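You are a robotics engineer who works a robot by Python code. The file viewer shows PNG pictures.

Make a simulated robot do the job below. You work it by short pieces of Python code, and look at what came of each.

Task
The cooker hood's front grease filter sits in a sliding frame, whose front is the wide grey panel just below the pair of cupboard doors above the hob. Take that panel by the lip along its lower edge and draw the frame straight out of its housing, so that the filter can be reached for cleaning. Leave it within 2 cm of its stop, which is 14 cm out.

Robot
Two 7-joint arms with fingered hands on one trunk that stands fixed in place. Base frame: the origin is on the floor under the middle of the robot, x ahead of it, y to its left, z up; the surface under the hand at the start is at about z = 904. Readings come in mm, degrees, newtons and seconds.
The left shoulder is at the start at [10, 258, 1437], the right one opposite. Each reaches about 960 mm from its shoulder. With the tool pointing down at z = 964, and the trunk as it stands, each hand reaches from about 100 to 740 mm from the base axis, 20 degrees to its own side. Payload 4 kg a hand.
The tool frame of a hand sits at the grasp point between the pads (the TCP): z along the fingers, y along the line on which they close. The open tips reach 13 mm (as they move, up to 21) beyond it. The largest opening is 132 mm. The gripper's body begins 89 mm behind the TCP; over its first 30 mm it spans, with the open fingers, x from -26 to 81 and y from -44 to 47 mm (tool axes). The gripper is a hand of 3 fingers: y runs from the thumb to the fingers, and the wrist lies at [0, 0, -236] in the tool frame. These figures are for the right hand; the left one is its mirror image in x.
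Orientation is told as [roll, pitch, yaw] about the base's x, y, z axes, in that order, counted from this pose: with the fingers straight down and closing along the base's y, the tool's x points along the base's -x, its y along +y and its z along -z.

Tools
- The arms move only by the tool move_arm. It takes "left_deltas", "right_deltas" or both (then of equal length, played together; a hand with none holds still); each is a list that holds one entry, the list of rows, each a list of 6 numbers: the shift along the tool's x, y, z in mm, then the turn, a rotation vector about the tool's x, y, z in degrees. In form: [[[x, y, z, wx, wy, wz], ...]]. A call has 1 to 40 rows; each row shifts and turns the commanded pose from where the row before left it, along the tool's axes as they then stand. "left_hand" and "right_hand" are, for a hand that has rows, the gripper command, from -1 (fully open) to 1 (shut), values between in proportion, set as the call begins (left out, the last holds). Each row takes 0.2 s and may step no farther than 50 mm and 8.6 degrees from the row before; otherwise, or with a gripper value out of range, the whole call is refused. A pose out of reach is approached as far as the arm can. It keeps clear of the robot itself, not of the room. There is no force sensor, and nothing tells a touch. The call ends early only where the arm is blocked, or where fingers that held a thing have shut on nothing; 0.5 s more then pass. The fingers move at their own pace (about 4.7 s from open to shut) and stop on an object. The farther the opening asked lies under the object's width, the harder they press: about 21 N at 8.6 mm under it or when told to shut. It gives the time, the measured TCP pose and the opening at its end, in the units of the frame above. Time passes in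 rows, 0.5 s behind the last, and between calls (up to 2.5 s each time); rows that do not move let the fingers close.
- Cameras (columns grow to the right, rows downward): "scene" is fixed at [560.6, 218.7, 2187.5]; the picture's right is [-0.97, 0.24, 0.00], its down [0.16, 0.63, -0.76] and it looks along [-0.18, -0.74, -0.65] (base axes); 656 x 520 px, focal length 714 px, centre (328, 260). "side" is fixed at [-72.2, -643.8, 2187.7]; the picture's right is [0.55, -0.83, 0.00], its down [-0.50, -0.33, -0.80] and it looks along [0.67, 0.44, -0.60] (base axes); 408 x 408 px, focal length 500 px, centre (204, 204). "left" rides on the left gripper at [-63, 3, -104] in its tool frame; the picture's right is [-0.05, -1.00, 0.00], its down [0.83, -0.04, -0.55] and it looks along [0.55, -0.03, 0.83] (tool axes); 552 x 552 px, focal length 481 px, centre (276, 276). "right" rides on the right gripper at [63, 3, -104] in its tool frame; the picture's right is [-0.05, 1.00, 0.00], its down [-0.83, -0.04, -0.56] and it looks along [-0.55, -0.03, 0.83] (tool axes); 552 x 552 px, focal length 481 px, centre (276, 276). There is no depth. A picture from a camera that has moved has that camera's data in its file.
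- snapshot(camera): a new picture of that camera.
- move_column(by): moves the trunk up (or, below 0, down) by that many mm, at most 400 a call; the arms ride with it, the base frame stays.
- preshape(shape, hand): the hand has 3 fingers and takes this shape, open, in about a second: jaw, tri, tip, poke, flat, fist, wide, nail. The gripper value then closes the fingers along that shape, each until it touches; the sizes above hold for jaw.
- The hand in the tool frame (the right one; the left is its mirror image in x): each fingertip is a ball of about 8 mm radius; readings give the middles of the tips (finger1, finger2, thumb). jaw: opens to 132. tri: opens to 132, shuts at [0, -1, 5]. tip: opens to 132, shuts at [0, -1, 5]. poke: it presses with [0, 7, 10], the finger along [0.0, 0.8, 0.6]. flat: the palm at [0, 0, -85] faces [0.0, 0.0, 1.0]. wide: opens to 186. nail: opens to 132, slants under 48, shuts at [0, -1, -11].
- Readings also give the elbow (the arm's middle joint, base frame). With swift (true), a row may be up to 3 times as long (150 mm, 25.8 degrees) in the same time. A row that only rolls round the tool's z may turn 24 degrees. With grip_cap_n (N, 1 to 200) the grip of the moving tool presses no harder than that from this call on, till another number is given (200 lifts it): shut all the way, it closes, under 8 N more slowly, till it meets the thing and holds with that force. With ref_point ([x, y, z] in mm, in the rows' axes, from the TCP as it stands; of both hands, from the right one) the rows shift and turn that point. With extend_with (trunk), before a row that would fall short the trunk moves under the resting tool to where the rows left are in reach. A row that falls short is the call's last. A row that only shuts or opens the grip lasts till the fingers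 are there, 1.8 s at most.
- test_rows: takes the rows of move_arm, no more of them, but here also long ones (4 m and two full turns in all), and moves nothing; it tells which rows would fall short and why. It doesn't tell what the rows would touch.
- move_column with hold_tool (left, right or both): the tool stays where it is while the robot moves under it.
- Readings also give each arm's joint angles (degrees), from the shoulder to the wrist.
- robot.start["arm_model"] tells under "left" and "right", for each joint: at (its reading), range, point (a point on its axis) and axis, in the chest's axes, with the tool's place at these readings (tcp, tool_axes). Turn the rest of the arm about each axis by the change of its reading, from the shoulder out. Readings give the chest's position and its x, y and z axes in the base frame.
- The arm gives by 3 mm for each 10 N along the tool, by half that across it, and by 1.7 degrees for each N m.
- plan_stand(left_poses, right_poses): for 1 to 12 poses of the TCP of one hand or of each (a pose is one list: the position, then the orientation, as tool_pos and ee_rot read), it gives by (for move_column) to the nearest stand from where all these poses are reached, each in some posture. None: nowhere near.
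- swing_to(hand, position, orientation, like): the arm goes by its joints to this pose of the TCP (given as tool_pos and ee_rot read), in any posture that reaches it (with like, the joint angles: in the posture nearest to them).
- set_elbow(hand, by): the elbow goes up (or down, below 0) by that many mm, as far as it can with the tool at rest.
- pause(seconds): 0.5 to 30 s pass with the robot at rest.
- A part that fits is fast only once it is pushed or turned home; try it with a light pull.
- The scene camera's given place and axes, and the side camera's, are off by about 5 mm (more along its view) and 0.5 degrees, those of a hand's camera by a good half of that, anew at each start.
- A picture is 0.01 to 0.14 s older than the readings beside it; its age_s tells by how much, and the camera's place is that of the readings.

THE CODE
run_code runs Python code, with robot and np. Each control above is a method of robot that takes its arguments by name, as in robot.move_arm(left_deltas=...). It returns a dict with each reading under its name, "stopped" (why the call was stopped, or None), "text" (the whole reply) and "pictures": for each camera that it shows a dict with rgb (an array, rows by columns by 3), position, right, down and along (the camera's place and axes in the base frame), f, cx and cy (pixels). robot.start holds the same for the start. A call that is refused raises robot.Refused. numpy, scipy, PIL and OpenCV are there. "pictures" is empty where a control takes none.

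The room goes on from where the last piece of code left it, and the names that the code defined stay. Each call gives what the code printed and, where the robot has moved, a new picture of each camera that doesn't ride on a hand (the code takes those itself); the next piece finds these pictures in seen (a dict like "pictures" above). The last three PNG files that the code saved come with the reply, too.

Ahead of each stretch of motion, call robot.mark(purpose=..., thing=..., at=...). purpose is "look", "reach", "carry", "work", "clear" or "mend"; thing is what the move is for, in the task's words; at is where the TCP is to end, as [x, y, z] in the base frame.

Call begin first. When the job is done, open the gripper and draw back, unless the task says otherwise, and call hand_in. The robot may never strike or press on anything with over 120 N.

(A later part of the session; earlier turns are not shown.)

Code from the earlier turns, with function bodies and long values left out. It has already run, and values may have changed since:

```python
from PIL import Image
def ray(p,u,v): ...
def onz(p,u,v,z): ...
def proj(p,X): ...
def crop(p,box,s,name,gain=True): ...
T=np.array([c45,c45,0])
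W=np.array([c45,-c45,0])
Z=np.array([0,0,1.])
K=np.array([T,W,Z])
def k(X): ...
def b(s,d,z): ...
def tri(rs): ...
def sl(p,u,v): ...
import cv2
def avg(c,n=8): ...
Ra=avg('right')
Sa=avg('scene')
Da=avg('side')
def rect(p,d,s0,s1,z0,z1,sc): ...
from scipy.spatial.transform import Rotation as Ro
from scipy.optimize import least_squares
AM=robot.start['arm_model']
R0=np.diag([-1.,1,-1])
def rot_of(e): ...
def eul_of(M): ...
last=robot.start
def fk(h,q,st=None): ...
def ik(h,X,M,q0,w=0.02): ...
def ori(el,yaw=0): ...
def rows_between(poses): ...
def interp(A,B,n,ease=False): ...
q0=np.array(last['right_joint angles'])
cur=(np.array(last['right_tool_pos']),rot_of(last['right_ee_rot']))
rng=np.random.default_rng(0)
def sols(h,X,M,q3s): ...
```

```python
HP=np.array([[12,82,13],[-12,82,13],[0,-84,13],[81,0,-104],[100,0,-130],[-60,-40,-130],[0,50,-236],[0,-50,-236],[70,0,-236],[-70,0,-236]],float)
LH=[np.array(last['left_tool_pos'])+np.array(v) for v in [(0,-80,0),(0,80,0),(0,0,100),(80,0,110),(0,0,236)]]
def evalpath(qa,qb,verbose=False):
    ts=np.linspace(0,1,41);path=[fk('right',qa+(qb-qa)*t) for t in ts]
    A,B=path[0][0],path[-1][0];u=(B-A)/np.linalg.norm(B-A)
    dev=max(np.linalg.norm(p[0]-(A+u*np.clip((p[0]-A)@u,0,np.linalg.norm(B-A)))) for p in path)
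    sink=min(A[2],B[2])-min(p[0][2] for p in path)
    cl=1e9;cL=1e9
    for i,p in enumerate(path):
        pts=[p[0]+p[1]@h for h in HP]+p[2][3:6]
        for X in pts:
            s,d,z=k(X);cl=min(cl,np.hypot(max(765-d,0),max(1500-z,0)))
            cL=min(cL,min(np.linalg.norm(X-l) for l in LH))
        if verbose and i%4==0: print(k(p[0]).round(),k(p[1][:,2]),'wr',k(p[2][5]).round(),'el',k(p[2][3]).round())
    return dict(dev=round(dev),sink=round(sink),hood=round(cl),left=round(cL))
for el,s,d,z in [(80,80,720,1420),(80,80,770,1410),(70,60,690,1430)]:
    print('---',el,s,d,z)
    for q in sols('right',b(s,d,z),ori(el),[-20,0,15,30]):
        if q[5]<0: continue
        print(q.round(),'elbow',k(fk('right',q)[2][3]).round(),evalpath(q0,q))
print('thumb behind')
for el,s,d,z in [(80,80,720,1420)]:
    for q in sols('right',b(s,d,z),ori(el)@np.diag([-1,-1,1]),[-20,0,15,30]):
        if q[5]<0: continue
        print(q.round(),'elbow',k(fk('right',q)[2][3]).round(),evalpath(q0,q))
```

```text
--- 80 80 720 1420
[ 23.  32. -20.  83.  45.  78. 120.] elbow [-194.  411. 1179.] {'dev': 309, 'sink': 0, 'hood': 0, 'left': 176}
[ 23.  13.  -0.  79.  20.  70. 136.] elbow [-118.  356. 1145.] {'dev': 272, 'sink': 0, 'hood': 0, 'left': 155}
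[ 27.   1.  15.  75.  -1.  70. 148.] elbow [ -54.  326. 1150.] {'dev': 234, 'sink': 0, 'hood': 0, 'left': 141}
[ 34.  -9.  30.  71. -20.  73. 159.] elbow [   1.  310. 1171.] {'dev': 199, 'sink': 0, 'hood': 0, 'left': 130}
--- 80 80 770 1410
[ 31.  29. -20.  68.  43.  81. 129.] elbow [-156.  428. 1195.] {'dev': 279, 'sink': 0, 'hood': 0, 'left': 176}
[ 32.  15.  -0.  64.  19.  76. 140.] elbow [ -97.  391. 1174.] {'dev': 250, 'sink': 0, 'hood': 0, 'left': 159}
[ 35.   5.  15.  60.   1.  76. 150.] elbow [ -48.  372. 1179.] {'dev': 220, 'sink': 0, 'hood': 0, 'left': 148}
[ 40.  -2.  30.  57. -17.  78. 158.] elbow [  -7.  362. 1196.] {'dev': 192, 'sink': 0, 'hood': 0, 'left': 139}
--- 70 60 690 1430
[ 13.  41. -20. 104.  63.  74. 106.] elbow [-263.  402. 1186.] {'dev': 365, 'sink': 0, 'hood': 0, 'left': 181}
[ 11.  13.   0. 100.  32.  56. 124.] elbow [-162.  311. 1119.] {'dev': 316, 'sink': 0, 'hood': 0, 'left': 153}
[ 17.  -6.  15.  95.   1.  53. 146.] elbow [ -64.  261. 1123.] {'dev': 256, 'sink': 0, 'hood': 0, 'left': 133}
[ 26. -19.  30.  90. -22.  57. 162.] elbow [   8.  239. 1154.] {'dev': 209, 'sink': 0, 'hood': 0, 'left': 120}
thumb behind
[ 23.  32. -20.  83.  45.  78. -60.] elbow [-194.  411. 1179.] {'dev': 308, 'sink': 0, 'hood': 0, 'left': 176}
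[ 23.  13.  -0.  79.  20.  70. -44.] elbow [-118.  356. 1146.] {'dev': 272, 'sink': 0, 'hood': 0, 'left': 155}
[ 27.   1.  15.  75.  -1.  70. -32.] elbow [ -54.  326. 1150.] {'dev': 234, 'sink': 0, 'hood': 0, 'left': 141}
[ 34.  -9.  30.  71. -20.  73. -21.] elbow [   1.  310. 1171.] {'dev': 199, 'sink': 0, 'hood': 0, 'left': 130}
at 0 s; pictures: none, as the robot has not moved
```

```python
def ik3(X,M,q3,qi):
    rg=np.array(AM['right']['range'])
    def f(q):
        tt,Rr,_=fk('right',q)
        return np.r_[tt-X,Ro.from_matrix(Rr@M.T).as_rotvec()*300,(q[2]-q3)]
    r=least_squares(f,np.clip(qi,rg[:,0]+.1,rg[:,1]-.1),bounds=(rg[:,0],rg[:,1]),max_nfev=40)
    return r.x,np.linalg.norm(r.fun)
print(evalpath(q0,np.array([34,-9,30,71,-20,73,-21.]),True))
res=[]
for i in range(2500):
    q=rng.uniform([0,-15,0,70,-40,10,0],[110,70,90,135,130,115,1]);q[6]=31
    t,Rr,pts=fk('right',q);kk=k(t);zz=k(Rr[:,2])
    if not(-100<kk[0]<350 and 500<kk[1]<760 and 1150<kk[2]<1500): continue
    e=evalpath(q0,q)
    if e['hood']>40 and e['left']>110 and e['dev']<200 and e['sink']<50: res.append((q,kk,zz,e))
res.sort(key=lambda r:-(r[2]@np.array([0,.3,.95])))
print(len(res))
for q,kk,zz,e in res[:25]: print(q.round(),kk.round(),zz,e)
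```

```text
[ -87.  580. 1710.] [ 0.  0. -1.] wr [ -88.  579. 1946.] el [ -83.  246. 1760.]
[-119.  627. 1648.] [-0.25 -0.08 -0.96] wr [ -59.  646. 1875.] el [ -37.  294. 1731.]
[-157.  656. 1602.] [-0.51 -0.17 -0.85] wr [ -37.  697. 1801.] el [   4.  336. 1688.]
[-192.  673. 1576.] [-0.72 -0.26 -0.64] wr [ -21.  733. 1727.] el [  37.  370. 1633.]
[-213.  683. 1568.] [-0.88 -0.31 -0.37] wr [  -6.  758. 1655.] el [  63.  394. 1570.]
[-215.  693. 1573.] [-0.94 -0.33 -0.04] wr [   8.  772. 1583.] el [  78.  408. 1500.]
[-191.  705. 1579.] [-0.91 -0.3   0.29] wr [  24.  776. 1511.] el [  84.  411. 1427.]
[-144.  719. 1575.] [-0.78 -0.22  0.59] wr [  40.  770. 1436.] el [  78.  402. 1355.]
[ -77.  730. 1551.] [-0.57 -0.1   0.82] wr [  57.  753. 1358.] el [  62.  382. 1286.]
[   2.  734. 1500.] [-0.29  0.04  0.95] wr [  72.  724. 1275.] el [  36.  351. 1224.]
[  82.  721. 1421.] [0.01 0.17 0.98] wr [  81.  680. 1188.] el [   1.  311. 1172.]
{'dev': 199, 'sink': 0, 'hood': 0, 'left': 130}
0
at 0 s; pictures: none, as the robot has not moved
```

```python
from scipy.special import comb
def fkv(Q,h='right'):
    m=AM[h];n=len(Q);Rr=np.tile(np.eye(3),(n,1,1));t=np.zeros((n,3));pts=[]
    for i in range(7):
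        p=np.array(m['point'][i]);a=np.array(m['axis'][i]);a=a/np.linalg.norm(a)
        pts.append(Rr@p+t)
        Ri=Ro.from_rotvec(np.radians(Q[:,i]-m['at'][i])[:,None]*a).as_matrix()
        t=t+np.einsum('nij,nj->ni',Rr,p-Ri@p);Rr=Rr@Ri
    C=np.array(last['chest axes']).T;c=np.array(last['chest position'])
    return (Rr@np.array(m['tcp'])+t)@C.T+c,C@Rr@np.array(m['tool_axes']).T,[p@C.T+c for p in pts]
def plan(qa,goal,qg,N=30,deg=5):
    ts=np.linspace(0,1,N+1);B=np.array([comb(deg,i)*ts**i*(1-ts)**(deg-i) for i in range(deg+1)]).T
    rg=np.array(AM['right']['range']);lo=rg[:,0]+8;hi=rg[:,1]-6;lo[1]=-8
    def getQ(x): return B@np.vstack([qa,x.reshape(-1,7)])
    def f(x):
        Q=getQ(x);t,Rr,pts=fkv(Q)
        P=np.concatenate([t[:,None]+np.einsum('nij,mj->nmi',Rr,HP),np.stack([pts[3],pts[4],(pts[4]+pts[5])/2,pts[5]],1)],1)
        Pk=P@K.T
        a=765-Pk[...,1];bb=1500-Pk[...,2]
        cl=np.where((a>0)|(bb>0),np.hypot(np.maximum(a,0),np.maximum(bb,0)),np.maximum(a,bb))
        cL=np.min([np.linalg.norm(P-l,axis=-1) for l in LH],0)
        dR=Ro.from_matrix(np.einsum('nji,njk->nik',Rr[:-1],Rr[1:])).as_rotvec(degrees=True)
        return np.r_[np.diff(Q,axis=0).ravel()*1.5,np.diff(t,axis=0).ravel()*1.0,dR.ravel()*3,np.maximum(55-cl,0).ravel()*2,np.maximum(170-cL,0).ravel(),
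            np.maximum(lo-Q,0).ravel()*3,np.maximum(Q-hi,0).ravel()*3,(t[-1]-goal[0])*10,Ro.from_matrix(Rr[-1]@goal[1].T).as_rotvec(degrees=True)*50,(Q[-1,2]-qg[2])*1]
    x0=np.array([qa+(qg-qa)*i/deg for i in range(1,deg+1)]);x0[:-1,3]+=35
    r=least_squares(f,x0.ravel(),max_nfev=100)
    return getQ(r.x)
goal=(b(80,720,1415),ori(75))
qg,e=ik3(*goal,5,np.array([23,13,0,79,20,70,136.]));print(qg,e)
Q=plan(q0,goal,qg)
t,Rr,pts=fkv(Q)
for i in range(0,31,2): print(Q[i].round(),k(t[i]).round(),k(Rr[i][:,2]),'wr',k(pts[5][i]).round(),'el',k(pts[3][i]).round())
def toposes(Q,cur,goal):
    t,Rr,_=fkv(Q);n=len(Q)-1
    ps=[(t[i]+(cur[0]-t[0])*(1-i/n),Ro.from_matrix(Rr[i]).as_matrix()) for i in range(n+1)]
    ps[0]=cur;ps[-1]=goal;return ps
ps=toposes(Q,cur,goal);rows=rows_between(ps)
print(np.linalg.norm(np.array(rows)[:,:3],axis=1),np.linalg.norm(np.array(rows)[:,3:],axis=1))
r=robot.test_rows(right_deltas=[rows]);print(r)
```

```text
[ 21.16   7.44   5.    82.84  15.69  64.01 137.39] 2.8823232542093694e-13
[164.  -9. 111.  66.  20. 115.  31.] [ -87.  580. 1710.] [ 0.  0. -1.] wr [ -88.  579. 1946.] el [ -83.  246. 1760.]
[156.  -8.  96.  66.  32. 111.  27.] [-122.  625. 1711.] [ 0.01  0.12 -0.99] wr [-125.  595. 1946.] el [ -63.  274. 1748.]
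[146.  -7.  80.  68.  44. 111.  23.] [-155.  654. 1699.] [-0.01  0.17 -0.98] wr [-152.  613. 1931.] el [ -36.  313. 1723.]
[133.  -6.  64.  73.  55. 111.  20.] [-174.  671. 1683.] [-0.09  0.22 -0.97] wr [-154.  619. 1913.] el [  -2.  353. 1681.]
[119.  -5.  49.  80.  65. 112.  19.] [-174.  681. 1669.] [-0.23  0.28 -0.93] wr [-120.  614. 1889.] el [  34.  386. 1621.]
[104.  -6.  37.  89.  72. 110.  19.] [-154.  686. 1652.] [-0.41  0.35 -0.84] wr [ -57.  603. 1851.] el [  65.  406. 1544.]
[ 89.  -7.  26.  97.  77. 107.  22.] [-123.  688. 1629.] [-0.58  0.43 -0.7 ] wr [  14.  587. 1793.] el [  84.  410. 1459.]
[ 74.  -8.  18. 105.  79. 102.  27.] [ -91.  686. 1598.] [-0.7   0.49 -0.51] wr [  75.  570. 1719.] el [  87.  398. 1375.]
[ 61.  -8.  11. 111.  80.  96.  35.] [ -65.  682. 1567.] [-0.78  0.54 -0.31] wr [ 119.  553. 1640.] el [  74.  378. 1301.]
[ 49.  -7.   6. 114.  78.  90.  44.] [ -46.  678. 1540.] [-0.81  0.58 -0.1 ] wr [ 146.  542. 1563.] el [  48.  356. 1241.]
[ 40.  -5.   2. 115.  75.  84.  55.] [ -26.  677. 1519.] [-0.8   0.59  0.12] wr [ 163.  539. 1490.] el [  14.  340. 1197.]
[ 32.  -0.  -2. 113.  71.  79.  68.] [  -3.  682. 1500.] [-0.74  0.57  0.35] wr [ 172.  546. 1417.] el [ -27.  334. 1166.]
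[ 27.   6.  -5. 108.  66.  75.  81.] [  24.  692. 1480.] [-0.62  0.54  0.57] wr [ 171.  566. 1345.] el [ -70.  339. 1150.]
[ 23.  13.  -8. 101.  60.  73.  95.] [  47.  706. 1456.] [-0.45  0.47  0.76] wr [ 154.  596. 1277.] el [-114.  354. 1145.]
[ 21.  20. -11.  93.  52.  72. 109.] [  63.  719. 1433.] [-0.24  0.37  0.9 ] wr [ 119.  631. 1221.] el [-152.  370. 1149.]
[ 19.  25. -12.  87.  41.  70. 122.] [  80.  720. 1415.] [-0.    0.26  0.97] wr [  80.  659. 1187.] el [-180.  379. 1154.]
[29.73 27.03 24.43 21.31 17.42 13.03  9.27  8.5  11.29 15.14 18.52 20.84
 21.96 21.94 21.   19.43 17.57 15.8  14.53 14.12 14.66 15.83 17.1  17.97
 18.13 17.47 16.05 14.1  12.36 13.07] [5.06 3.98 3.61 3.63 3.87 4.28 4.84 5.45 6.02 6.46 6.71 6.8  6.74 6.61
 6.47 6.38 6.36 6.42 6.55 6.72 6.91 7.11 7.3  7.48 7.64 7.79 7.91 8.
 8.05 8.06]
{'stopped': None, 'text': "right hand would fall short: row 11, 13, 15, 16, 17, 18, 19, 20, 21, 22, 23, 24, 25, 26, 27, 28, 29, 30 (row 11: the arm would meet the robot's body; short by 10.0 mm and 3.0 degrees; another posture of the arm reaches the last pose; with extend_with the robot looks for a place from which the rows are in reach)\nright fingertips at the last pose, as now bent (base frame): [[606.0, -510.0, 1403.0], [623.0, -493.0, 1403.0], [513.0, -400.0, 1440.0]]", 'right hand would fall short': "row 11, 13, 15, 16, 17, 18, 19, 20, 21, 22, 23, 24, 25, 26, 27, 28, 29, 30 (row 11: the arm would meet the robot's body; short by 10.0 mm and 3.0 degrees; another posture of the arm reaches the last pose; with extend_with the robot looks for a place from which the rows are in reach)", 'right fingertips at the last pose, as now bent (base frame)': [[606.0, -510.0, 1403.0], [623.0, -493.0, 1403.0], [513.0, -400.0, 1440.0]], 'pictures': {}}
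at 0 s; pictures: scene, side
```

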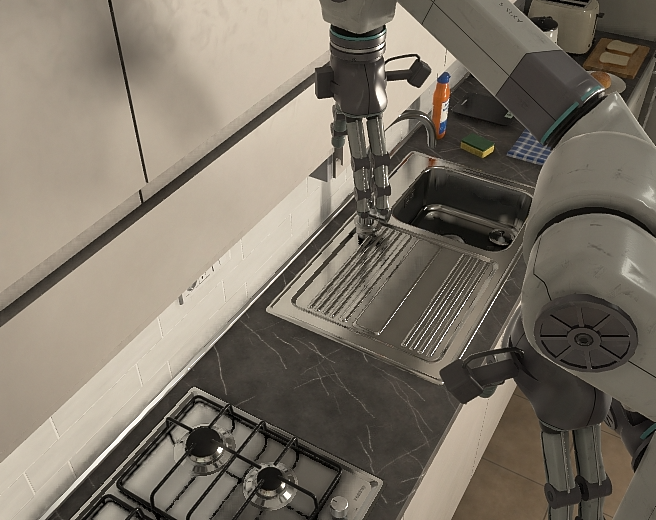

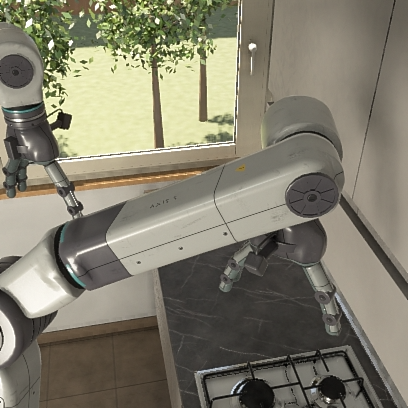

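```python
def nullv(Q,h='right'):
    m=AM[h];n=len(Q);Rr=np.tile(np.eye(3),(n,1,1));t=np.zeros((n,3));J=np.zeros((n,6,7))
    for i in range(7):
        p=np.array(m['point'][i]);a=np.array(m['axis'][i]);a=a/np.linalg.norm(a)
        P=Rr@p+t;A=Rr@a;J[:,:3,i]=np.cross(P,A)/300;J[:,3:,i]=A
        Ri=Ro.from_rotvec(np.radians(Q[:,i]-m['at'][i])[:,None]*a).as_matrix()
        t=t+np.einsum('nij,nj->ni',Rr,p-Ri@p);Rr=Rr@Ri
    v=np.stack([(-1)**i*np.linalg.det(np.delete(J,i,2)) for i in range(7)],1)
    return v/np.linalg.norm(v,axis=1)[:,None]
def plan(qa,goal,qg,N=30,deg=5,wn=20,q2min=0,bump=0):
    ts=np.linspace(0,1,N+1);B=np.array([comb(deg,i)*ts**i*(1-ts)**(deg-i) for i in range(deg+1)]).T
    rg=np.array(AM['right']['range']);lo=np.tile(rg[:,0]+8,(N+1,1));hi=rg[:,1]-6;lo[:,1]=np.minimum(-9+ts*60,q2min)
    def getQ(x): return B@np.vstack([qa,x.reshape(-1,7)])
    def f(x):
        Q=getQ(x);t,Rr,pts=fkv(Q)
        P=np.concatenate([t[:,None]+np.einsum('nij,mj->nmi',Rr,HP),np.stack([pts[3],pts[4],(pts[4]+pts[5])/2,pts[5]],1)],1)
        Pk=P@K.T
        a=765-Pk[...,1];bb=1500-Pk[...,2]
        cl=np.where((a>0)|(bb>0),np.hypot(np.maximum(a,0),np.maximum(bb,0)),np.maximum(a,bb))
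        cL=np.min([np.linalg.norm(P-l,axis=-1) for l in LH],0)
        dR=Ro.from_matrix(np.einsum('nji,njk->nik',Rr[:-1],Rr[1:])).as_rotvec(degrees=True)
        dQ=np.diff(Q,axis=0);nv=nullv((Q[1:]+Q[:-1])/2)
        return np.r_[dQ.ravel()*1.0,(dQ*nv).sum(1)*wn,np.diff(t,axis=0).ravel()*1.0,dR.ravel()*3,np.maximum(55-cl,0).ravel()*2,np.maximum(170-cL,0).ravel(),
            np.maximum(lo-Q,0).ravel()*3,np.maximum(Q-hi,0).ravel()*3,(t[-1]-goal[0])*10,Ro.from_matrix(Rr[-1]@goal[1].T).as_rotvec(degrees=True)*50]
    x0=np.array([qa+(qg-qa)*i/deg for i in range(1,deg+1)]);x0[:-1,3]+=35;x0[:-1,1]+=bump
    r=least_squares(f,x0.ravel(),max_nfev=60)
    return getQ(r.x),r.cost
cands=[]
for wn,bump in [(10,0),(30,40)]:
    Q,cost=plan(q0,goal,qg,N=36,wn=wn,bump=bump)
    t,Rr,pts=fkv(Q);print('---',wn,bump,cost)
    for i in range(0,37,3): print(Q[i].round(),k(t[i]).round(),k(Rr[i][:,2]),'wr',k(pts[5][i]).round(),'el',k(pts[3][i]).round())
    ps=toposes(Q,cur,goal);rows=rows_between(ps);cands.append(ps)
    L=np.linalg.norm(np.array(rows)[:,:3],axis=1);A=np.linalg.norm(np.array(rows)[:,3:],axis=1);print(L.sum(),L.max(),A.sum(),A.max())
    print(robot.test_rows(right_deltas=[rows])['text'])
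```

```text
--- 10 0 27431.548742231716
[164.  -9. 111.  66.  20. 115.  31.] [ -87.  580. 1710.] [ 0.  0. -1.] wr [ -88.  579. 1946.] el [ -83.  246. 1760.]
[158.  -5.  99.  65.  26. 110.  43.] [-149.  631. 1695.] [-0.02  0.07 -1.  ] wr [-145.  614. 1931.] el [ -83.  283. 1752.]
[152.  -2.  87.  62.  28. 110.  56.] [-204.  648. 1692.] [-0.12  0.07 -0.99] wr [-175.  633. 1926.] el [ -75.  317. 1737.]
[143.  -0.  75.  61.  29. 111.  70.] [-244.  649. 1692.] [-0.28  0.01 -0.96] wr [-179.  645. 1919.] el [ -56.  346. 1715.]
[133.  -0.  62.  64.  31. 110.  85.] [-269.  641. 1691.] [-0.45 -0.06 -0.89] wr [-163.  654. 1902.] el [ -25.  374. 1681.]
[121.  -1.  50.  70.  32. 107. 101.] [-275.  629. 1691.] [-0.63 -0.13 -0.77] wr [-126.  659. 1872.] el [  13.  400. 1628.]
[105.  -3.  39.  78.  33. 102. 116.] [-260.  616. 1687.] [-0.8  -0.2  -0.56] wr [ -70.  662. 1820.] el [  49.  419. 1550.]
[ 87.  -4.  29.  87.  32.  97. 129.] [-223.  605. 1672.] [-0.93 -0.25 -0.27] wr [  -4.  665. 1736.] el [  70.  425. 1447.]
[ 67.  -4.  22.  94.  29.  92. 139.] [-172.  599. 1638.] [-0.95 -0.28  0.09] wr [  54.  666. 1616.] el [  63.  410. 1333.]
[ 48.  -3.  16.  97.  23.  87. 145.] [-114.  601. 1585.] [-0.84 -0.26  0.47] wr [  84.  662. 1473.] el [  24.  374. 1231.]
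[ 31.  -1.  13.  96.  17.  83. 147.] [ -54.  614. 1518.] [-0.58 -0.16  0.8 ] wr [  84.  651. 1330.] el [ -33.  330. 1161.]
[ 21.   1.  11.  90.  10.  77. 146.] [   9.  648. 1448.] [-0.25  0.02  0.97] wr [  69.  642. 1219.] el [ -79.  303. 1130.]
[ 23.   3.  10.  81.   8.  64. 142.] [  80.  720. 1415.] [-0.    0.26  0.97] wr [  80.  659. 1187.] el [ -79.  317. 1136.]
723.2556844345754 39.41735926784014 295.4972880351654 9.365156617319705
every row is in reach
right fingertips at the last pose, as now bent (base frame): [[607.0, -510.0, 1403.0], [623.0, -494.0, 1403.0], [513.0, -400.0, 1440.0]]
--- 30 40 30044.478352491333
[164.  -9. 111.  66.  20. 115.  31.] [ -87.  580. 1710.] [ 0.  0. -1.] wr [ -88.  579. 1946.] el [ -83.  246. 1760.]
[164.  -4. 104.  70.  19. 103.  33.] [-189.  633. 1681.] [-0.02  0.11 -0.99] wr [-183.  606. 1915.] el [-109.  265. 1763.]
[161.  -2.  94.  75.  15.  86.  42.] [-310.  663. 1653.] [-0.25  0.21 -0.95] wr [-252.  612. 1877.] el [-109.  280. 1759.]
[152.  -2.  85.  82.  11.  69.  57.] [-413.  666. 1632.] [-0.57  0.18 -0.8 ] wr [-278.  624. 1821.] el [ -76.  312. 1739.]
[135.  -3.  76.  90.   8.  53.  77.] [-470.  656. 1623.] [-0.86  0.05 -0.51] wr [-267.  644. 1744.] el [ -17.  365. 1683.]
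[111.  -3.  68.  98.   5.  42.  98.] [-476.  647. 1622.] [-0.99 -0.07 -0.1 ] wr [-241.  662. 1646.] el [  39.  417. 1572.]
[ 84.  -3.  62. 106.   3.  36. 120.] [-443.  640. 1619.] [-0.94 -0.1   0.34] wr [-221.  662. 1539.] el [  59.  436. 1417.]
[ 57.  -2.  55. 112.   1.  36. 139.] [-380.  634. 1610.] [-0.72 -0.04  0.7 ] wr [-211.  643. 1445.] el [  25.  406. 1266.]
[ 33.  -1.  48. 116.  -1.  40. 154.] [-296.  630. 1587.] [-0.41  0.04  0.91] wr [-199.  620. 1371.] el [ -42.  344. 1164.]
[ 17.  -1.  41. 115.  -4.  47. 162.] [-206.  627. 1543.] [-0.13  0.09  0.99] wr [-174.  605. 1310.] el [-101.  286. 1119.]
[ 10.  -1.  32. 110.  -7.  56. 163.] [-119.  629. 1490.] [0.02 0.1  0.99] wr [-125.  606. 1255.] el [-123.  258. 1107.]
[ 14.  -2.  25.  98.  -9.  63. 159.] [ -29.  653. 1446.] [0.05 0.11 0.99] wr [ -41.  626. 1212.] el [ -98.  265. 1114.]
[ 27.  -5.  20.  79.  -6.  65. 151.] [  80.  720. 1415.] [0.   0.26 0.97] wr [  79.  659. 1187.] el [ -34.  300. 1147.]
1048.404688184133 49.3394473306176 247.06199532450557 9.858619806530992
every row is in reach
right fingertips at the last pose, as now bent (base frame): [[607.0, -510.0, 1403.0], [624.0, -494.0, 1403.0], [513.0, -400.0, 1440.0]]
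at 0 s; pictures: scene, side
```

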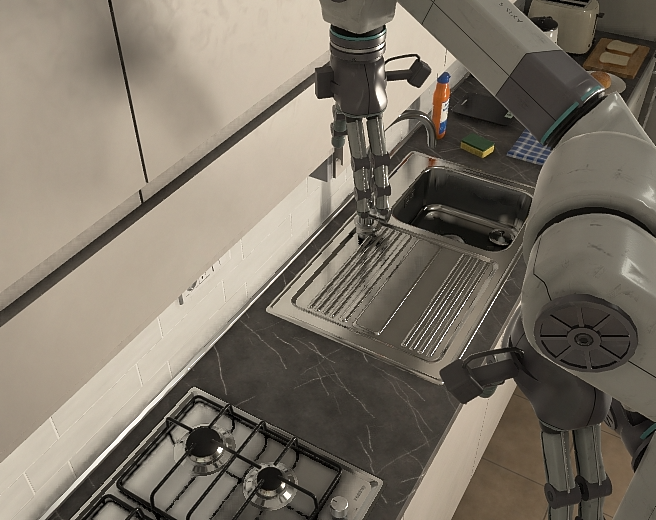

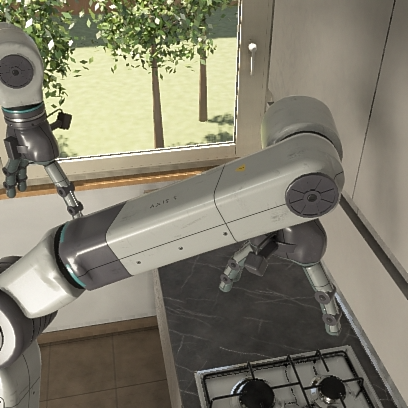

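```python
def plan(qa,goal,qg,N=36,deg=5,wn=10,q2min=0,bump=0,wr=3):
    ts=np.linspace(0,1,N+1);B=np.array([comb(deg,i)*ts**i*(1-ts)**(deg-i) for i in range(deg+1)]).T
    rg=np.array(AM['right']['range']);lo=np.tile(rg[:,0]+8,(N+1,1));hi=rg[:,1]-6;lo[:,1]=np.minimum(-9+ts*60,q2min)
    need=np.r_[np.full(len(HP),55.),120,120,120,135]
    def getQ(x): return B@np.vstack([qa,x.reshape(-1,7)])
    def f(x):
        Q=getQ(x);t,Rr,pts=fkv(Q)
        P=np.concatenate([t[:,None]+np.einsum('nij,mj->nmi',Rr,HP),np.stack([pts[3],pts[4],(pts[4]+pts[5])/2,pts[5]],1)],1)
        Pk=P@K.T
        a=765-Pk[...,1];bb=1500-Pk[...,2]
        cl=np.where((a>0)|(bb>0),np.hypot(np.maximum(a,0),np.maximum(bb,0)),np.maximum(a,bb))
        cL=np.min([np.linalg.norm(P-l,axis=-1) for l in LH],0)
        dR=Ro.from_matrix(np.einsum('nji,njk->nik',Rr[:-1],Rr[1:])).as_rotvec(degrees=True)
        dQ=np.diff(Q,axis=0);nv=nullv((Q[1:]+Q[:-1])/2)
        return np.r_[dQ.ravel()*1.0,(dQ*nv).sum(1)*wn,np.diff(t,axis=0).ravel()*1.0,dR.ravel()*wr,np.maximum(need-cl,0).ravel()*2,np.maximum(170-cL,0).ravel(),
            np.maximum(lo-Q,0).ravel()*3,np.maximum(Q-hi,0).ravel()*3,(t[-1]-goal[0])*10,Ro.from_matrix(Rr[-1]@goal[1].T).as_rotvec(degrees=True)*50]
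    x0=np.array([qa+(qg-qa)*i/deg for i in range(1,deg+1)]);x0[:-1,3]+=35;x0[:-1,1]+=bump
    r=least_squares(f,x0.ravel(),max_nfev=60)
    return getQ(r.x),r.cost
from scipy.spatial.transform import Slerp
def resample(ps,n,mm=30,dg=8):
    rows=np.array(rows_between(ps))
    c=np.r_[0,np.cumsum(((np.linalg.norm(rows[:,:3],axis=1)/mm)**4+(np.linalg.norm(rows[:,3:],axis=1)/dg)**4)**.25)]
    w=np.ones(n);w[0]=w[-1]=.5;w[1]=w[-2]=.85
    u=np.r_[0,np.cumsum(w)]/w.sum()*c[-1];u=np.minimum(u,c[-1])
    sl_=Slerp(c,Ro.from_matrix([p[1] for p in ps]))
    Xs=np.array([p[0] for p in ps])
    return [(np.array([np.interp(v,c,Xs[:,j]) for j in range(3)]),sl_(v).as_matrix()) for v in u]
cands=[]
for wn,q2m,wr in [(3,0,4),(5,0,4),(7,2,4),(10,2,4)]:
    Q,cost=plan(q0,goal,qg,wn=wn,q2min=q2m,wr=wr)
    t,Rr,pts=fkv(Q);print('---',wn,q2m,cost)
    for i in range(0,37,4): print(Q[i].round(),k(t[i]).round(),k(Rr[i][:,2]),'wr',k(pts[5][i]).round(),'el',k(pts[3][i]).round())
    ps=resample(toposes(Q,cur,goal),38);rows=rows_between(ps);cands.append(ps)
    L=np.linalg.norm(np.array(rows)[:,:3],axis=1);A=np.linalg.norm(np.array(rows)[:,3:],axis=1);print(L.sum(),L.max(),A.sum(),A.max())
    print(robot.test_rows(right_deltas=[rows])['text'])
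```

```text
--- 3 0 19271.952710678728
[164.  -9. 111.  66.  20. 115.  31.] [ -87.  580. 1710.] [ 0.  0. -1.] wr [ -88.  579. 1946.] el [ -83.  246. 1760.]
[152.  -5.  87.  60.  36. 111.  28.] [-154.  652. 1724.] [-0.04  0.18 -0.98] wr [-143.  609. 1956.] el [ -65.  304. 1739.]
[137.  -2.  63.  63.  52. 111.  24.] [-198.  677. 1726.] [-0.17  0.26 -0.95] wr [-157.  616. 1950.] el [ -32.  355. 1698.]
[117.  -1.  40.  77.  68. 110.  21.] [-194.  688. 1708.] [-0.38  0.34 -0.86] wr [-105.  607. 1911.] el [  24.  404. 1612.]
[ 91.  -2.  23.  96.  81. 106.  22.] [-151.  691. 1671.] [-0.61  0.48 -0.63] wr [  -6.  577. 1820.] el [  63.  430. 1472.]
[ 64.  -0.   9. 115.  89.  98.  28.] [ -97.  678. 1614.] [-0.74  0.61 -0.28] wr [  78.  534. 1679.] el [  47.  416. 1314.]
[ 40.   5.  -0. 125.  90.  89.  43.] [ -55.  662. 1556.] [-0.73  0.68  0.09] wr [ 118.  502. 1534.] el [ -25.  381. 1198.]
[ 25.  15.  -8. 123.  85.  81.  65.] [  -6.  666. 1507.] [-0.61  0.65  0.46] wr [ 137.  513. 1399.] el [-117.  365. 1151.]
[ 20.  28. -16. 108.  73.  77.  91.] [  43.  698. 1457.] [-0.35  0.51  0.79] wr [ 126.  578. 1270.] el [-190.  388. 1161.]
[ 23.  39. -27.  89.  58.  79. 113.] [  80.  720. 1415.] [-0.    0.26  0.97] wr [  80.  659. 1187.] el [-224.  425. 1196.]
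591.6901550925404 21.246287160332727 184.5951065118906 5.7643582415265735
right hand would fall short: row 14, 17, 18, 19, 20, 21, 22, 23, 24, 25, 26, 27, 28, 29, 30, 31, 32, 33, 34, 35, 36, 37, 38 (row 14: the arm would meet the robot's body; short by 14.0 mm and 5.0 degrees; another posture of the arm reaches the last pose; with extend_with the robot looks for a place from which the rows are in reach)
right fingertips at the last pose, as now bent (base frame): [[607.0, -511.0, 1403.0], [624.0, -494.0, 1402.0], [513.0, -400.0, 1440.0]]
--- 5 0 24578.508609750956
[164.  -9. 111.  66.  20. 115.  31.] [ -87.  580. 1710.] [ 0.  0. -1.] wr [ -88.  579. 1946.] el [ -83.  246. 1760.]
[153.  -4.  91.  58.  33. 111.  34.] [-145.  654. 1727.] [-0.07  0.18 -0.98] wr [-129.  612. 1959.] el [ -70.  304. 1741.]
[143.  -1.  69.  55.  44. 111.  36.] [-191.  675. 1746.] [-0.23  0.24 -0.94] wr [-137.  618. 1969.] el [ -51.  344. 1714.]
[126.  -1.  48.  62.  53. 110.  38.] [-205.  681. 1735.] [-0.47  0.22 -0.86] wr [ -94.  629. 1938.] el [  -3.  386. 1656.]
[103.  -2.  29.  78.  60. 106.  39.] [-179.  676. 1705.] [-0.73  0.21 -0.65] wr [  -5.  627. 1858.] el [  54.  419. 1540.]
[75. -3. 13. 96. 64. 99. 44.] [-125.  664. 1650.] [-0.92  0.27 -0.29] wr [  93.  601. 1719.] el [  70.  419. 1381.]
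[ 49.  -0.   2. 111.  66.  90.  53.] [ -74.  649. 1581.] [-0.92  0.36  0.12] wr [ 144.  563. 1553.] el [  20.  383. 1237.]
[ 28.   7.  -6. 115.  66.  82.  69.] [ -26.  649. 1517.] [-0.75  0.44  0.49] wr [ 152.  545. 1401.] el [ -71.  350. 1155.]
[ 19.  20. -12. 107.  62.  77.  91.] [  30.  678. 1458.] [-0.43  0.43  0.79] wr [ 132.  576. 1271.] el [-159.  360. 1143.]
[ 21.  35. -22.  89.  53.  76. 115.] [  80.  720. 1415.] [-0.    0.26  0.97] wr [  80.  659. 1187.] el [-213.  410. 1181.]
623.2554736838742 22.514517223493147 204.55672676538163 6.300762934683211
right hand would fall short: row 15, 21, 22, 23, 24, 25, 26, 27, 28, 29, 30, 31, 32, 33, 34, 35, 36, 37, 38 (row 15: the arm would meet the robot's body; short by 11.0 mm and 4.0 degrees; another posture of the arm reaches the last pose; with extend_with the robot looks for a place from which the rows are in reach)
right fingertips at the last pose, as now bent (base frame): [[606.0, -510.0, 1403.0], [623.0, -493.0, 1403.0], [513.0, -400.0, 1440.0]]
--- 7 2 30712.69058445341
[164.  -9. 111.  66.  20. 115.  31.] [ -87.  580. 1710.] [ 0.  0. -1.] wr [ -88.  579. 1946.] el [ -83.  246. 1760.]
[154.  -3.  93.  57.  31. 110.  39.] [-150.  656. 1724.] [-0.07  0.17 -0.98] wr [-134.  617. 1957.] el [ -78.  306. 1742.]
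[146.   0.  74.  52.  40. 111.  44.] [-204.  674. 1747.] [-0.23  0.22 -0.95] wr [-149.  621. 1971.] el [ -69.  341. 1723.]
[134.   1.  54.  56.  45. 110.  50.] [-234.  670. 1754.] [-0.46  0.19 -0.87] wr [-124.  626. 1959.] el [ -33.  373. 1686.]
[115.  -1.  36.  67.  48. 106.  56.] [-227.  658. 1748.] [-0.73  0.11 -0.67] wr [ -54.  632. 1907.] el [  24.  408. 1606.]
[90. -2. 20. 84. 50. 98. 64.] [-178.  644. 1717.] [-0.94  0.07 -0.32] wr [  45.  629. 1794.] el [  66.  427. 1468.]
[ 61.  -1.   8. 100.  50.  89.  73.] [-115.  632. 1648.] [-0.99  0.09  0.12] wr [ 119.  611. 1619.] el [  48.  407. 1301.]
[ 34.   4.   0. 110.  50.  80.  85.] [ -59.  627. 1560.] [-0.82  0.19  0.55] wr [ 134.  583. 1431.] el [ -37.  356. 1174.]
[ 17.  13.  -6. 108.  48.  74. 100.] [   6.  645. 1475.] [-0.45  0.29  0.84] wr [ 113.  577. 1275.] el [-140.  330. 1129.]
[ 20.  28. -14.  88.  44.  72. 120.] [  80.  720. 1415.] [-0.    0.26  0.97] wr [  80.  659. 1187.] el [-189.  387. 1160.]
705.4710410836612 24.838552848498555 224.8467053079631 7.107346326932592
right hand would fall short: row 17 (row 17: the arm would meet the robot's body; short by 6.0 mm and 3.0 degrees; another posture of the arm reaches the last pose; with extend_with the robot looks for a place from which the rows are in reach)
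right fingertips at the last pose, as now bent (base frame): [[607.0, -511.0, 1403.0], [624.0, -494.0, 1403.0], [513.0, -400.0, 1441.0]]
--- 10 2 37125.15201888194
[164.  -9. 111.  66.  20. 115.  31.] [ -87.  580. 1710.] [ 0.  0. -1.] wr [ -88.  579. 1946.] el [ -83.  246. 1760.]
[156.  -3.  94.  60.  29. 110.  43.] [-165.  647. 1711.] [-0.04  0.12 -0.99] wr [-156.  618. 1945.] el [ -86.  299. 1747.]
[148.   1.  77.  56.  33. 111.  53.] [-232.  659. 1727.] [-0.21  0.14 -0.97] wr [-182.  626. 1955.] el [ -79.  335. 1730.]
[138.   1.  60.  58.  36. 108.  64.] [-275.  653. 1739.] [-0.44  0.1  -0.89] wr [-170.  628. 1950.] el [ -48.  365. 1700.]
[122.  -0.  44.  67.  39. 101.  77.] [-288.  640. 1749.] [-0.71  0.04 -0.7 ] wr [-120.  630. 1914.] el [   6.  397. 1638.]
[99. -3. 29. 83. 40. 90. 90.] [-255.  625. 1742.] [-0.94 -0.03 -0.35] wr [ -34.  632. 1826.] el [  59.  423. 1518.]
[ 70.  -3.  18.  98.  39.  80. 102.] [-183.  615. 1694.] [-0.99 -0.07  0.12] wr [  51.  631. 1664.] el [  65.  415. 1349.]
[ 39.  -1.  10. 108.  35.  74. 114.] [-103.  612. 1602.] [-0.8  -0.02  0.59] wr [  87.  616. 1461.] el [  -6.  358. 1194.]
[ 17.   6.   4. 105.  29.  70. 123.] [ -20.  632. 1490.] [-0.41  0.13  0.9 ] wr [  78.  602. 1277.] el [-108.  305. 1124.]
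[ 20.  15.  -2.  85.  27.  66. 130.] [  80.  720. 1415.] [-0.    0.26  0.97] wr [  80.  659. 1187.] el [-138.  349. 1138.]
789.132656968272 29.783158948428643 251.70046135971705 8.180869261430649
right hand would fall short: row 20 (row 20: the arm would meet the robot's body; short by 17.0 mm and 7.0 degrees; another posture of the arm reaches the last pose; with extend_with the robot looks for a place from which the rows are in reach)
right fingertips at the last pose, as now bent (base frame): [[607.0, -511.0, 1403.0], [624.0, -494.0, 1403.0], [513.0, -400.0, 1441.0]]
at 0 s; pictures: scene, side
```

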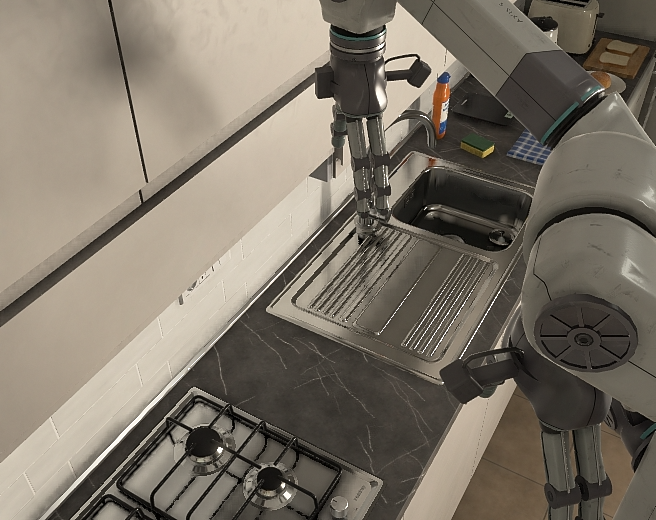

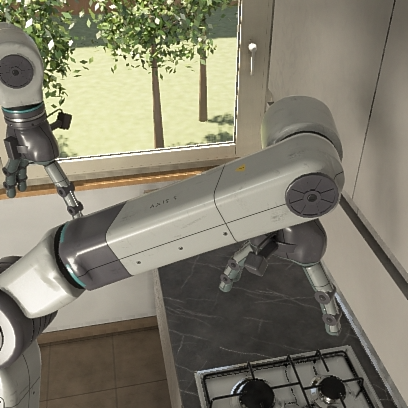

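```python
cands=[]
for wn,q2m,wr in [(7,10,5),(10,7,5),(10,12,6),(15,6,6)]:
    Q,cost=plan(q0,goal,qg,wn=wn,q2min=q2m,wr=wr)
    t,Rr,pts=fkv(Q);print('---',wn,q2m,cost)
    for i in range(0,37,4): print(Q[i].round(),k(t[i]).round(),k(Rr[i][:,2]),'wr',k(pts[5][i]).round(),'el',k(pts[3][i]).round())
    ps=resample(toposes(Q,cur,goal),38);rows=rows_between(ps);cands.append(ps)
    L=np.linalg.norm(np.array(rows)[:,:3],axis=1);A=np.linalg.norm(np.array(rows)[:,3:],axis=1);print(L.sum(),L.max(),A.sum(),A.max())
    print(robot.test_rows(right_deltas=[rows])['text'])
```

```text
--- 7 10 40646.59092616944
[164.  -9. 111.  66.  20. 115.  31.] [ -87.  580. 1710.] [ 0.  0. -1.] wr [ -88.  579. 1946.] el [ -83.  246. 1760.]
[153.  -2.  90.  55.  33. 111.  35.] [-157.  659. 1733.] [-0.08  0.19 -0.98] wr [-138.  614. 1964.] el [ -79.  310. 1741.]
[146.   4.  68.  48.  44. 111.  37.] [-227.  679. 1766.] [-0.24  0.27 -0.93] wr [-169.  616. 1987.] el [ -86.  351. 1724.]
[134.   6.  48.  52.  53. 110.  37.] [-266.  681. 1768.] [-0.46  0.23 -0.86] wr [-158.  628. 1971.] el [ -59.  390. 1686.]
[114.   6.  29.  68.  60. 106.  38.] [-259.  674. 1757.] [-0.71  0.18 -0.68] wr [ -90.  631. 1917.] el [  -2.  433. 1599.]
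[87.  5. 14. 91. 65. 98. 42.] [-198.  660. 1721.] [-0.92  0.21 -0.33] wr [  19.  611. 1798.] el [  37.  455. 1447.]
[ 56.   7.   3. 111.  69.  90.  50.] [-127.  642. 1645.] [-0.95  0.29  0.11] wr [  98.  574. 1619.] el [   4.  430. 1276.]
[ 30.  14.  -5. 121.  69.  83.  66.] [ -66.  633. 1559.] [-0.78  0.38  0.5 ] wr [ 117.  543. 1440.] el [ -96.  379. 1165.]
[ 15.  25. -12. 114.  66.  79.  88.] [   5.  656. 1473.] [-0.43  0.41  0.8 ] wr [ 108.  558. 1283.] el [-194.  364. 1145.]
[ 22.  37. -24.  89.  55.  78. 114.] [  80.  720. 1415.] [-0.    0.26  0.97] wr [  80.  659. 1187.] el [-218.  417. 1188.]
766.6611455596022 25.112397927336648 208.90014957812184 6.98598388381754
right hand would fall short: row 17 (row 17: the arm would meet the robot's body; short by 18.0 mm and 6.0 degrees; another posture of the arm reaches the last pose; with extend_with the robot looks for a place from which the rows are in reach)
right fingertips at the last pose, as now bent (base frame): [[607.0, -511.0, 1403.0], [624.0, -494.0, 1403.0], [513.0, -400.0, 1440.0]]
--- 10 7 47720.50704861437
[164.  -9. 111.  66.  20. 115.  31.] [ -87.  580. 1710.] [ 0.  0. -1.] wr [ -88.  579. 1946.] el [ -83.  246. 1760.]
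[155.  -2.  93.  56.  30. 110.  40.] [-163.  657. 1726.] [-0.07  0.17 -0.98] wr [-145.  617. 1958.] el [ -87.  306. 1745.]
[149.   4.  75.  48.  35. 111.  47.] [-234.  672. 1755.] [-0.27  0.21 -0.94] wr [-171.  624. 1978.] el [ -92.  344. 1729.]
[140.   5.  57.  48.  39. 108.  54.] [-284.  666. 1777.] [-0.51  0.17 -0.85] wr [-164.  626. 1977.] el [ -74.  371. 1707.]
[126.   4.  40.  58.  42. 101.  61.] [-300.  653. 1793.] [-0.75  0.1  -0.65] wr [-123.  630. 1947.] el [ -24.  402. 1656.]
[104.   2.  25.  76.  45.  90.  70.] [-264.  638. 1789.] [-0.95  0.03 -0.31] wr [ -40.  632. 1863.] el [  37.  434. 1544.]
[73.  1. 15. 97. 46. 79. 82.] [-185.  628. 1730.] [-0.99 -0.01  0.14] wr [  48.  629. 1696.] el [  51.  434. 1366.]
[ 39.   4.   7. 111.  44.  72.  95.] [-106.  620. 1622.] [-0.8   0.06  0.59] wr [  84.  606. 1482.] el [ -25.  376. 1196.]
[ 15.  11.  -0. 111.  41.  69. 109.] [ -23.  633. 1501.] [-0.42  0.2   0.88] wr [  77.  586. 1292.] el [-140.  319. 1124.]
[ 19.  23.  -9.  87.  38.  69. 124.] [  80.  720. 1415.] [-0.    0.26  0.97] wr [  80.  659. 1187.] el [-170.  371. 1149.]
862.0187075154389 29.242053423066288 232.9833800148378 8.032954326129168
right hand would fall short: row 19 (row 19: the arm would meet the robot's body; short by 9.0 mm and 3.0 degrees; another posture of the arm reaches the last pose; with extend_with the robot looks for a place from which the rows are in reach)
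right fingertips at the last pose, as now bent (base frame): [[606.0, -510.0, 1403.0], [623.0, -493.0, 1403.0], [513.0, -400.0, 1440.0]]
--- 10 12 59342.44010564564
[164.  -9. 111.  66.  20. 115.  31.] [ -87.  580. 1710.] [ 0.  0. -1.] wr [ -88.  579. 1946.] el [ -83.  246. 1760.]
[154.  -1.  92.  54.  30. 110.  38.] [-163.  660. 1735.] [-0.1   0.19 -0.98] wr [-140.  616. 1966.] el [ -87.  310. 1744.]
[149.   5.  72.  43.  37. 111.  43.] [-240.  677. 1775.] [-0.31  0.25 -0.92] wr [-167.  618. 1993.] el [-102.  349. 1729.]
[142.   8.  53.  42.  42. 108.  47.] [-296.  673. 1800.] [-0.54  0.21 -0.81] wr [-167.  624. 1992.] el [ -92.  376. 1710.]
[128.   8.  35.  53.  47. 100.  52.] [-317.  661. 1818.] [-0.78  0.13 -0.62] wr [-133.  630. 1963.] el [ -45.  409. 1663.]
[105.   6.  21.  74.  51.  89.  58.] [-277.  647. 1814.] [-0.96  0.06 -0.28] wr [ -50.  632. 1881.] el [  17.  446. 1552.]
[73.  6. 11. 97. 53. 79. 67.] [-190.  635. 1749.] [-0.99  0.05  0.16] wr [  43.  624. 1710.] el [  32.  451. 1368.]
[ 39.   9.   4. 115.  53.  72.  81.] [-109.  624. 1633.] [-0.8   0.12  0.59] wr [  80.  595. 1494.] el [ -49.  393. 1194.]
[ 14.  17.  -3. 115.  50.  70.  98.] [ -25.  634. 1506.] [-0.43  0.26  0.86] wr [  77.  573. 1302.] el [-168.  335. 1129.]
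[ 20.  28. -15.  88.  45.  72. 119.] [  80.  720. 1415.] [-0.    0.26  0.97] wr [  80.  658. 1187.] el [-192.  389. 1162.]
916.6252149585093 29.31967922091576 223.19342559246337 8.058815356067978
right hand would fall short: row 19 (row 19: the arm would meet the robot's body; short by 17.0 mm and 4.0 degrees; another posture of the arm reaches the last pose; with extend_with the robot looks for a place from which the rows are in reach)
right fingertips at the last pose, as now bent (base frame): [[607.0, -510.0, 1403.0], [624.0, -493.0, 1403.0], [513.0, -400.0, 1440.0]]
--- 15 6 53157.73318612011
[164.  -9. 111.  66.  20. 115.  31.] [ -87.  580. 1710.] [ 0.  0. -1.] wr [ -88.  579. 1946.] el [ -83.  246. 1760.]
[164.  -5. 101.  76.   8.  86.  24.] [-280.  653. 1656.] [-0.28  0.2  -0.94] wr [-214.  605. 1878.] el [-107.  259. 1764.]
[158.  -1.  90.  87.  -0.  52.  32.] [-464.  681. 1617.] [-0.66  0.28 -0.69] wr [-307.  615. 1781.] el [-105.  295. 1753.]
[140.   2.  81.  98.   0.  24.  49.] [-545.  687. 1596.] [-0.91  0.26 -0.33] wr [-330.  626. 1674.] el [ -52.  370. 1698.]
[108.   3.  72. 108.   8.   9.  72.] [-545.  678. 1590.] [-0.98  0.2   0.08] wr [-314.  630. 1570.] el [  18.  446. 1551.]
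[ 70.   2.  64. 118.  19.   8.  95.] [-484.  659. 1601.] [-0.84  0.18  0.52] wr [-287.  615. 1479.] el [  22.  446. 1333.]
[ 33.   2.  53. 126.  26.  17. 113.] [-370.  644. 1595.] [-0.53  0.23  0.82] wr [-246.  590. 1402.] el [ -60.  356. 1163.]
[  7.   3.  38. 128.  26.  33. 125.] [-242.  633. 1546.] [-0.25  0.27  0.93] wr [-183.  570. 1327.] el [-152.  261. 1105.]
[  1.   5.  20. 118.  21.  50. 130.] [-105.  640. 1476.] [-0.11  0.25  0.96] wr [ -78.  581. 1249.] el [-178.  244. 1101.]
[ 20.  10.   2.  84.  20.  64. 134.] [  80.  720. 1415.] [-0.    0.26  0.97] wr [  80.  659. 1187.] el [-116.  335. 1135.]
1192.6212041294423 37.32907295351634 210.0138331481983 9.956966209794784
every row is in reach
right fingertips at the last pose, as now bent (base frame): [[607.0, -510.0, 1403.0], [624.0, -493.0, 1403.0], [513.0, -400.0, 1440.0]]
at 0 s; pictures: scene, side
```

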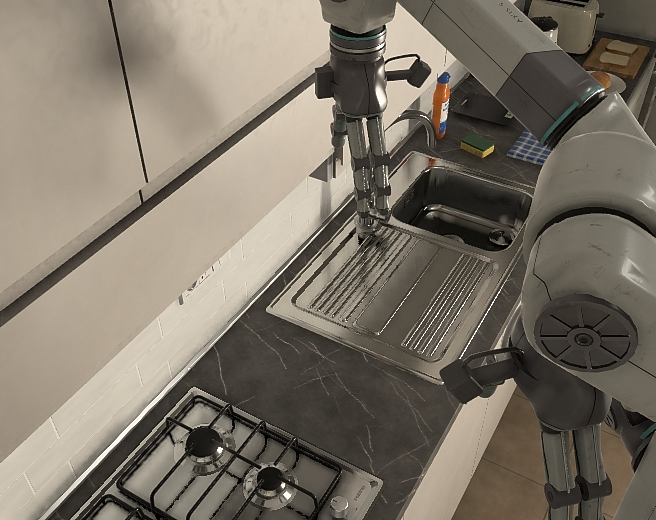

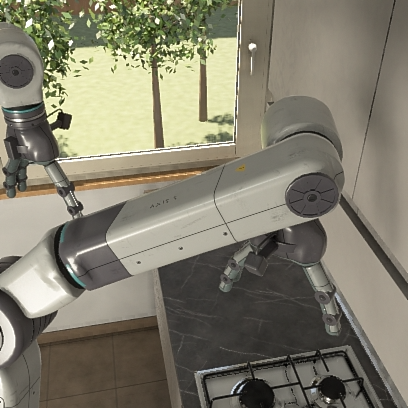

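```python
def clear(ps):
    c1=1e9;c2=1e9
    for X,M in ps:
        for h in HP[:6]:
            s,d,z=k(X+M@h);c1=min(c1,np.hypot(max(765-d,0),max(1500-z,0)))
        s,d,z=k(X-236*M[:,2]);c2=min(c2,np.hypot(max(765-d,0),max(1500-z,0)))
    return round(c1),round(c2)
def fam(sm,dm,az,n=60,lead=0):
    # wrist on an arc; tool tips up in the vertical plane at azimuth az (0 = to the wall, 90 = to the right) while it rolls
    w0=cur[0]-236*cur[1][:,2];w1=goal[0]-236*goal[1][:,2]
    wm=b(sm,dm,(w0[2]+w1[2])/2)
    h=W*np.cos(np.radians(az))-T*np.sin(np.radians(az));ax=np.cross(-Z,h)
    Me=Ro.from_rotvec(ax*np.pi).as_matrix()@cur[1]
    v=np.cross(Me[:,2],goal[1][:,2]);v=v/np.linalg.norm(v)*np.arccos(Me[:,2]@goal[1][:,2])
    roll=Ro.from_matrix((Ro.from_rotvec(v).as_matrix()@Me).T@goal[1]).as_rotvec()
    ps=[]
    for t in np.linspace(0,1,n+1):
        u=t+lead*t*(1-t)
        w=w0+(w1-w0)*t+4*t*(1-t)*(wm-(w0+w1)/2)
        M=Ro.from_rotvec(v*u).as_matrix()@Ro.from_rotvec(ax*np.pi*u).as_matrix()@cur[1]@Ro.from_rotvec(roll*u).as_matrix()
        ps.append((w+236*M[:,2],M))
    return ps
for sm in [-60,-110,-160,-210]:
  for dm,az in [(625,78),(560,60),(500,40)]:
    ps=resample(fam(sm,dm,az),34,mm=35);rows=rows_between(ps)
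    L=np.linalg.norm(np.array(rows)[:,:3],axis=1);A=np.linalg.norm(np.array(rows)[:,3:],axis=1)
    print(sm,dm,az,round(L.sum()),round(L.max()),round(A.sum()),round(A.max(),1),clear(ps),robot.test_rows(right_deltas=[rows])['text'][:70].replace('\n',' '))
```

```text
-60 625 78 693 29 204 7.1 (3, 133) right hand would fall short: row 12, 17, 27, 28, 29, 30, 31, 32, 33, 3
-60 560 60 651 27 185 6.5 (19, 181) right hand would fall short: row 7, 8, 9, 10, 11, 12, 13, 14, 15, 16, 
-60 500 40 572 24 171 5.9 (34, 181) right hand would fall short: row 4, 5, 6, 7, 8, 9, 10, 11, 12, 13, 14,
-110 625 78 778 32 204 7.5 (3, 133) right hand would fall short: row 13, 24, 25, 26, 27, 28, 29, 30, 31, 3
-110 560 60 733 29 185 6.9 (19, 181) right hand would fall short: row 8, 9, 10, 11, 12, 13, 14, 15, 16, 17,
-110 500 40 648 26 171 6.2 (34, 181) right hand would fall short: row 5, 6, 7, 8, 9, 10, 11, 12, 13, 14, 15
-160 625 78 866 34 204 7.9 (3, 134) right hand would fall short: row 22 (row 22: the arm would meet the ro
-160 560 60 820 31 185 7.3 (19, 181) right hand would fall short: row 12, 14, 15, 16, 17, 18, 19, 20, 21, 2
-160 500 40 730 28 171 6.6 (34, 181) right hand would fall short: row 5, 6, 7, 8, 9, 10, 11, 12, 13, 14, 15
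-210 625 78 957 36 204 8.3 (3, 134) every row is in reach right fingertips at the last pose, as now bent (
-210 560 60 909 34 185 7.8 (19, 181) right hand would fall short: row 14, 16, 19, 23, 24, 25, 26, 27, 28, 2
-210 500 40 816 30 171 7.0 (34, 181) right hand would fall short: row 6, 7, 8, 9, 10, 11, 12, 13, 14, 15, 1
at 0 s; pictures: scene, side
```

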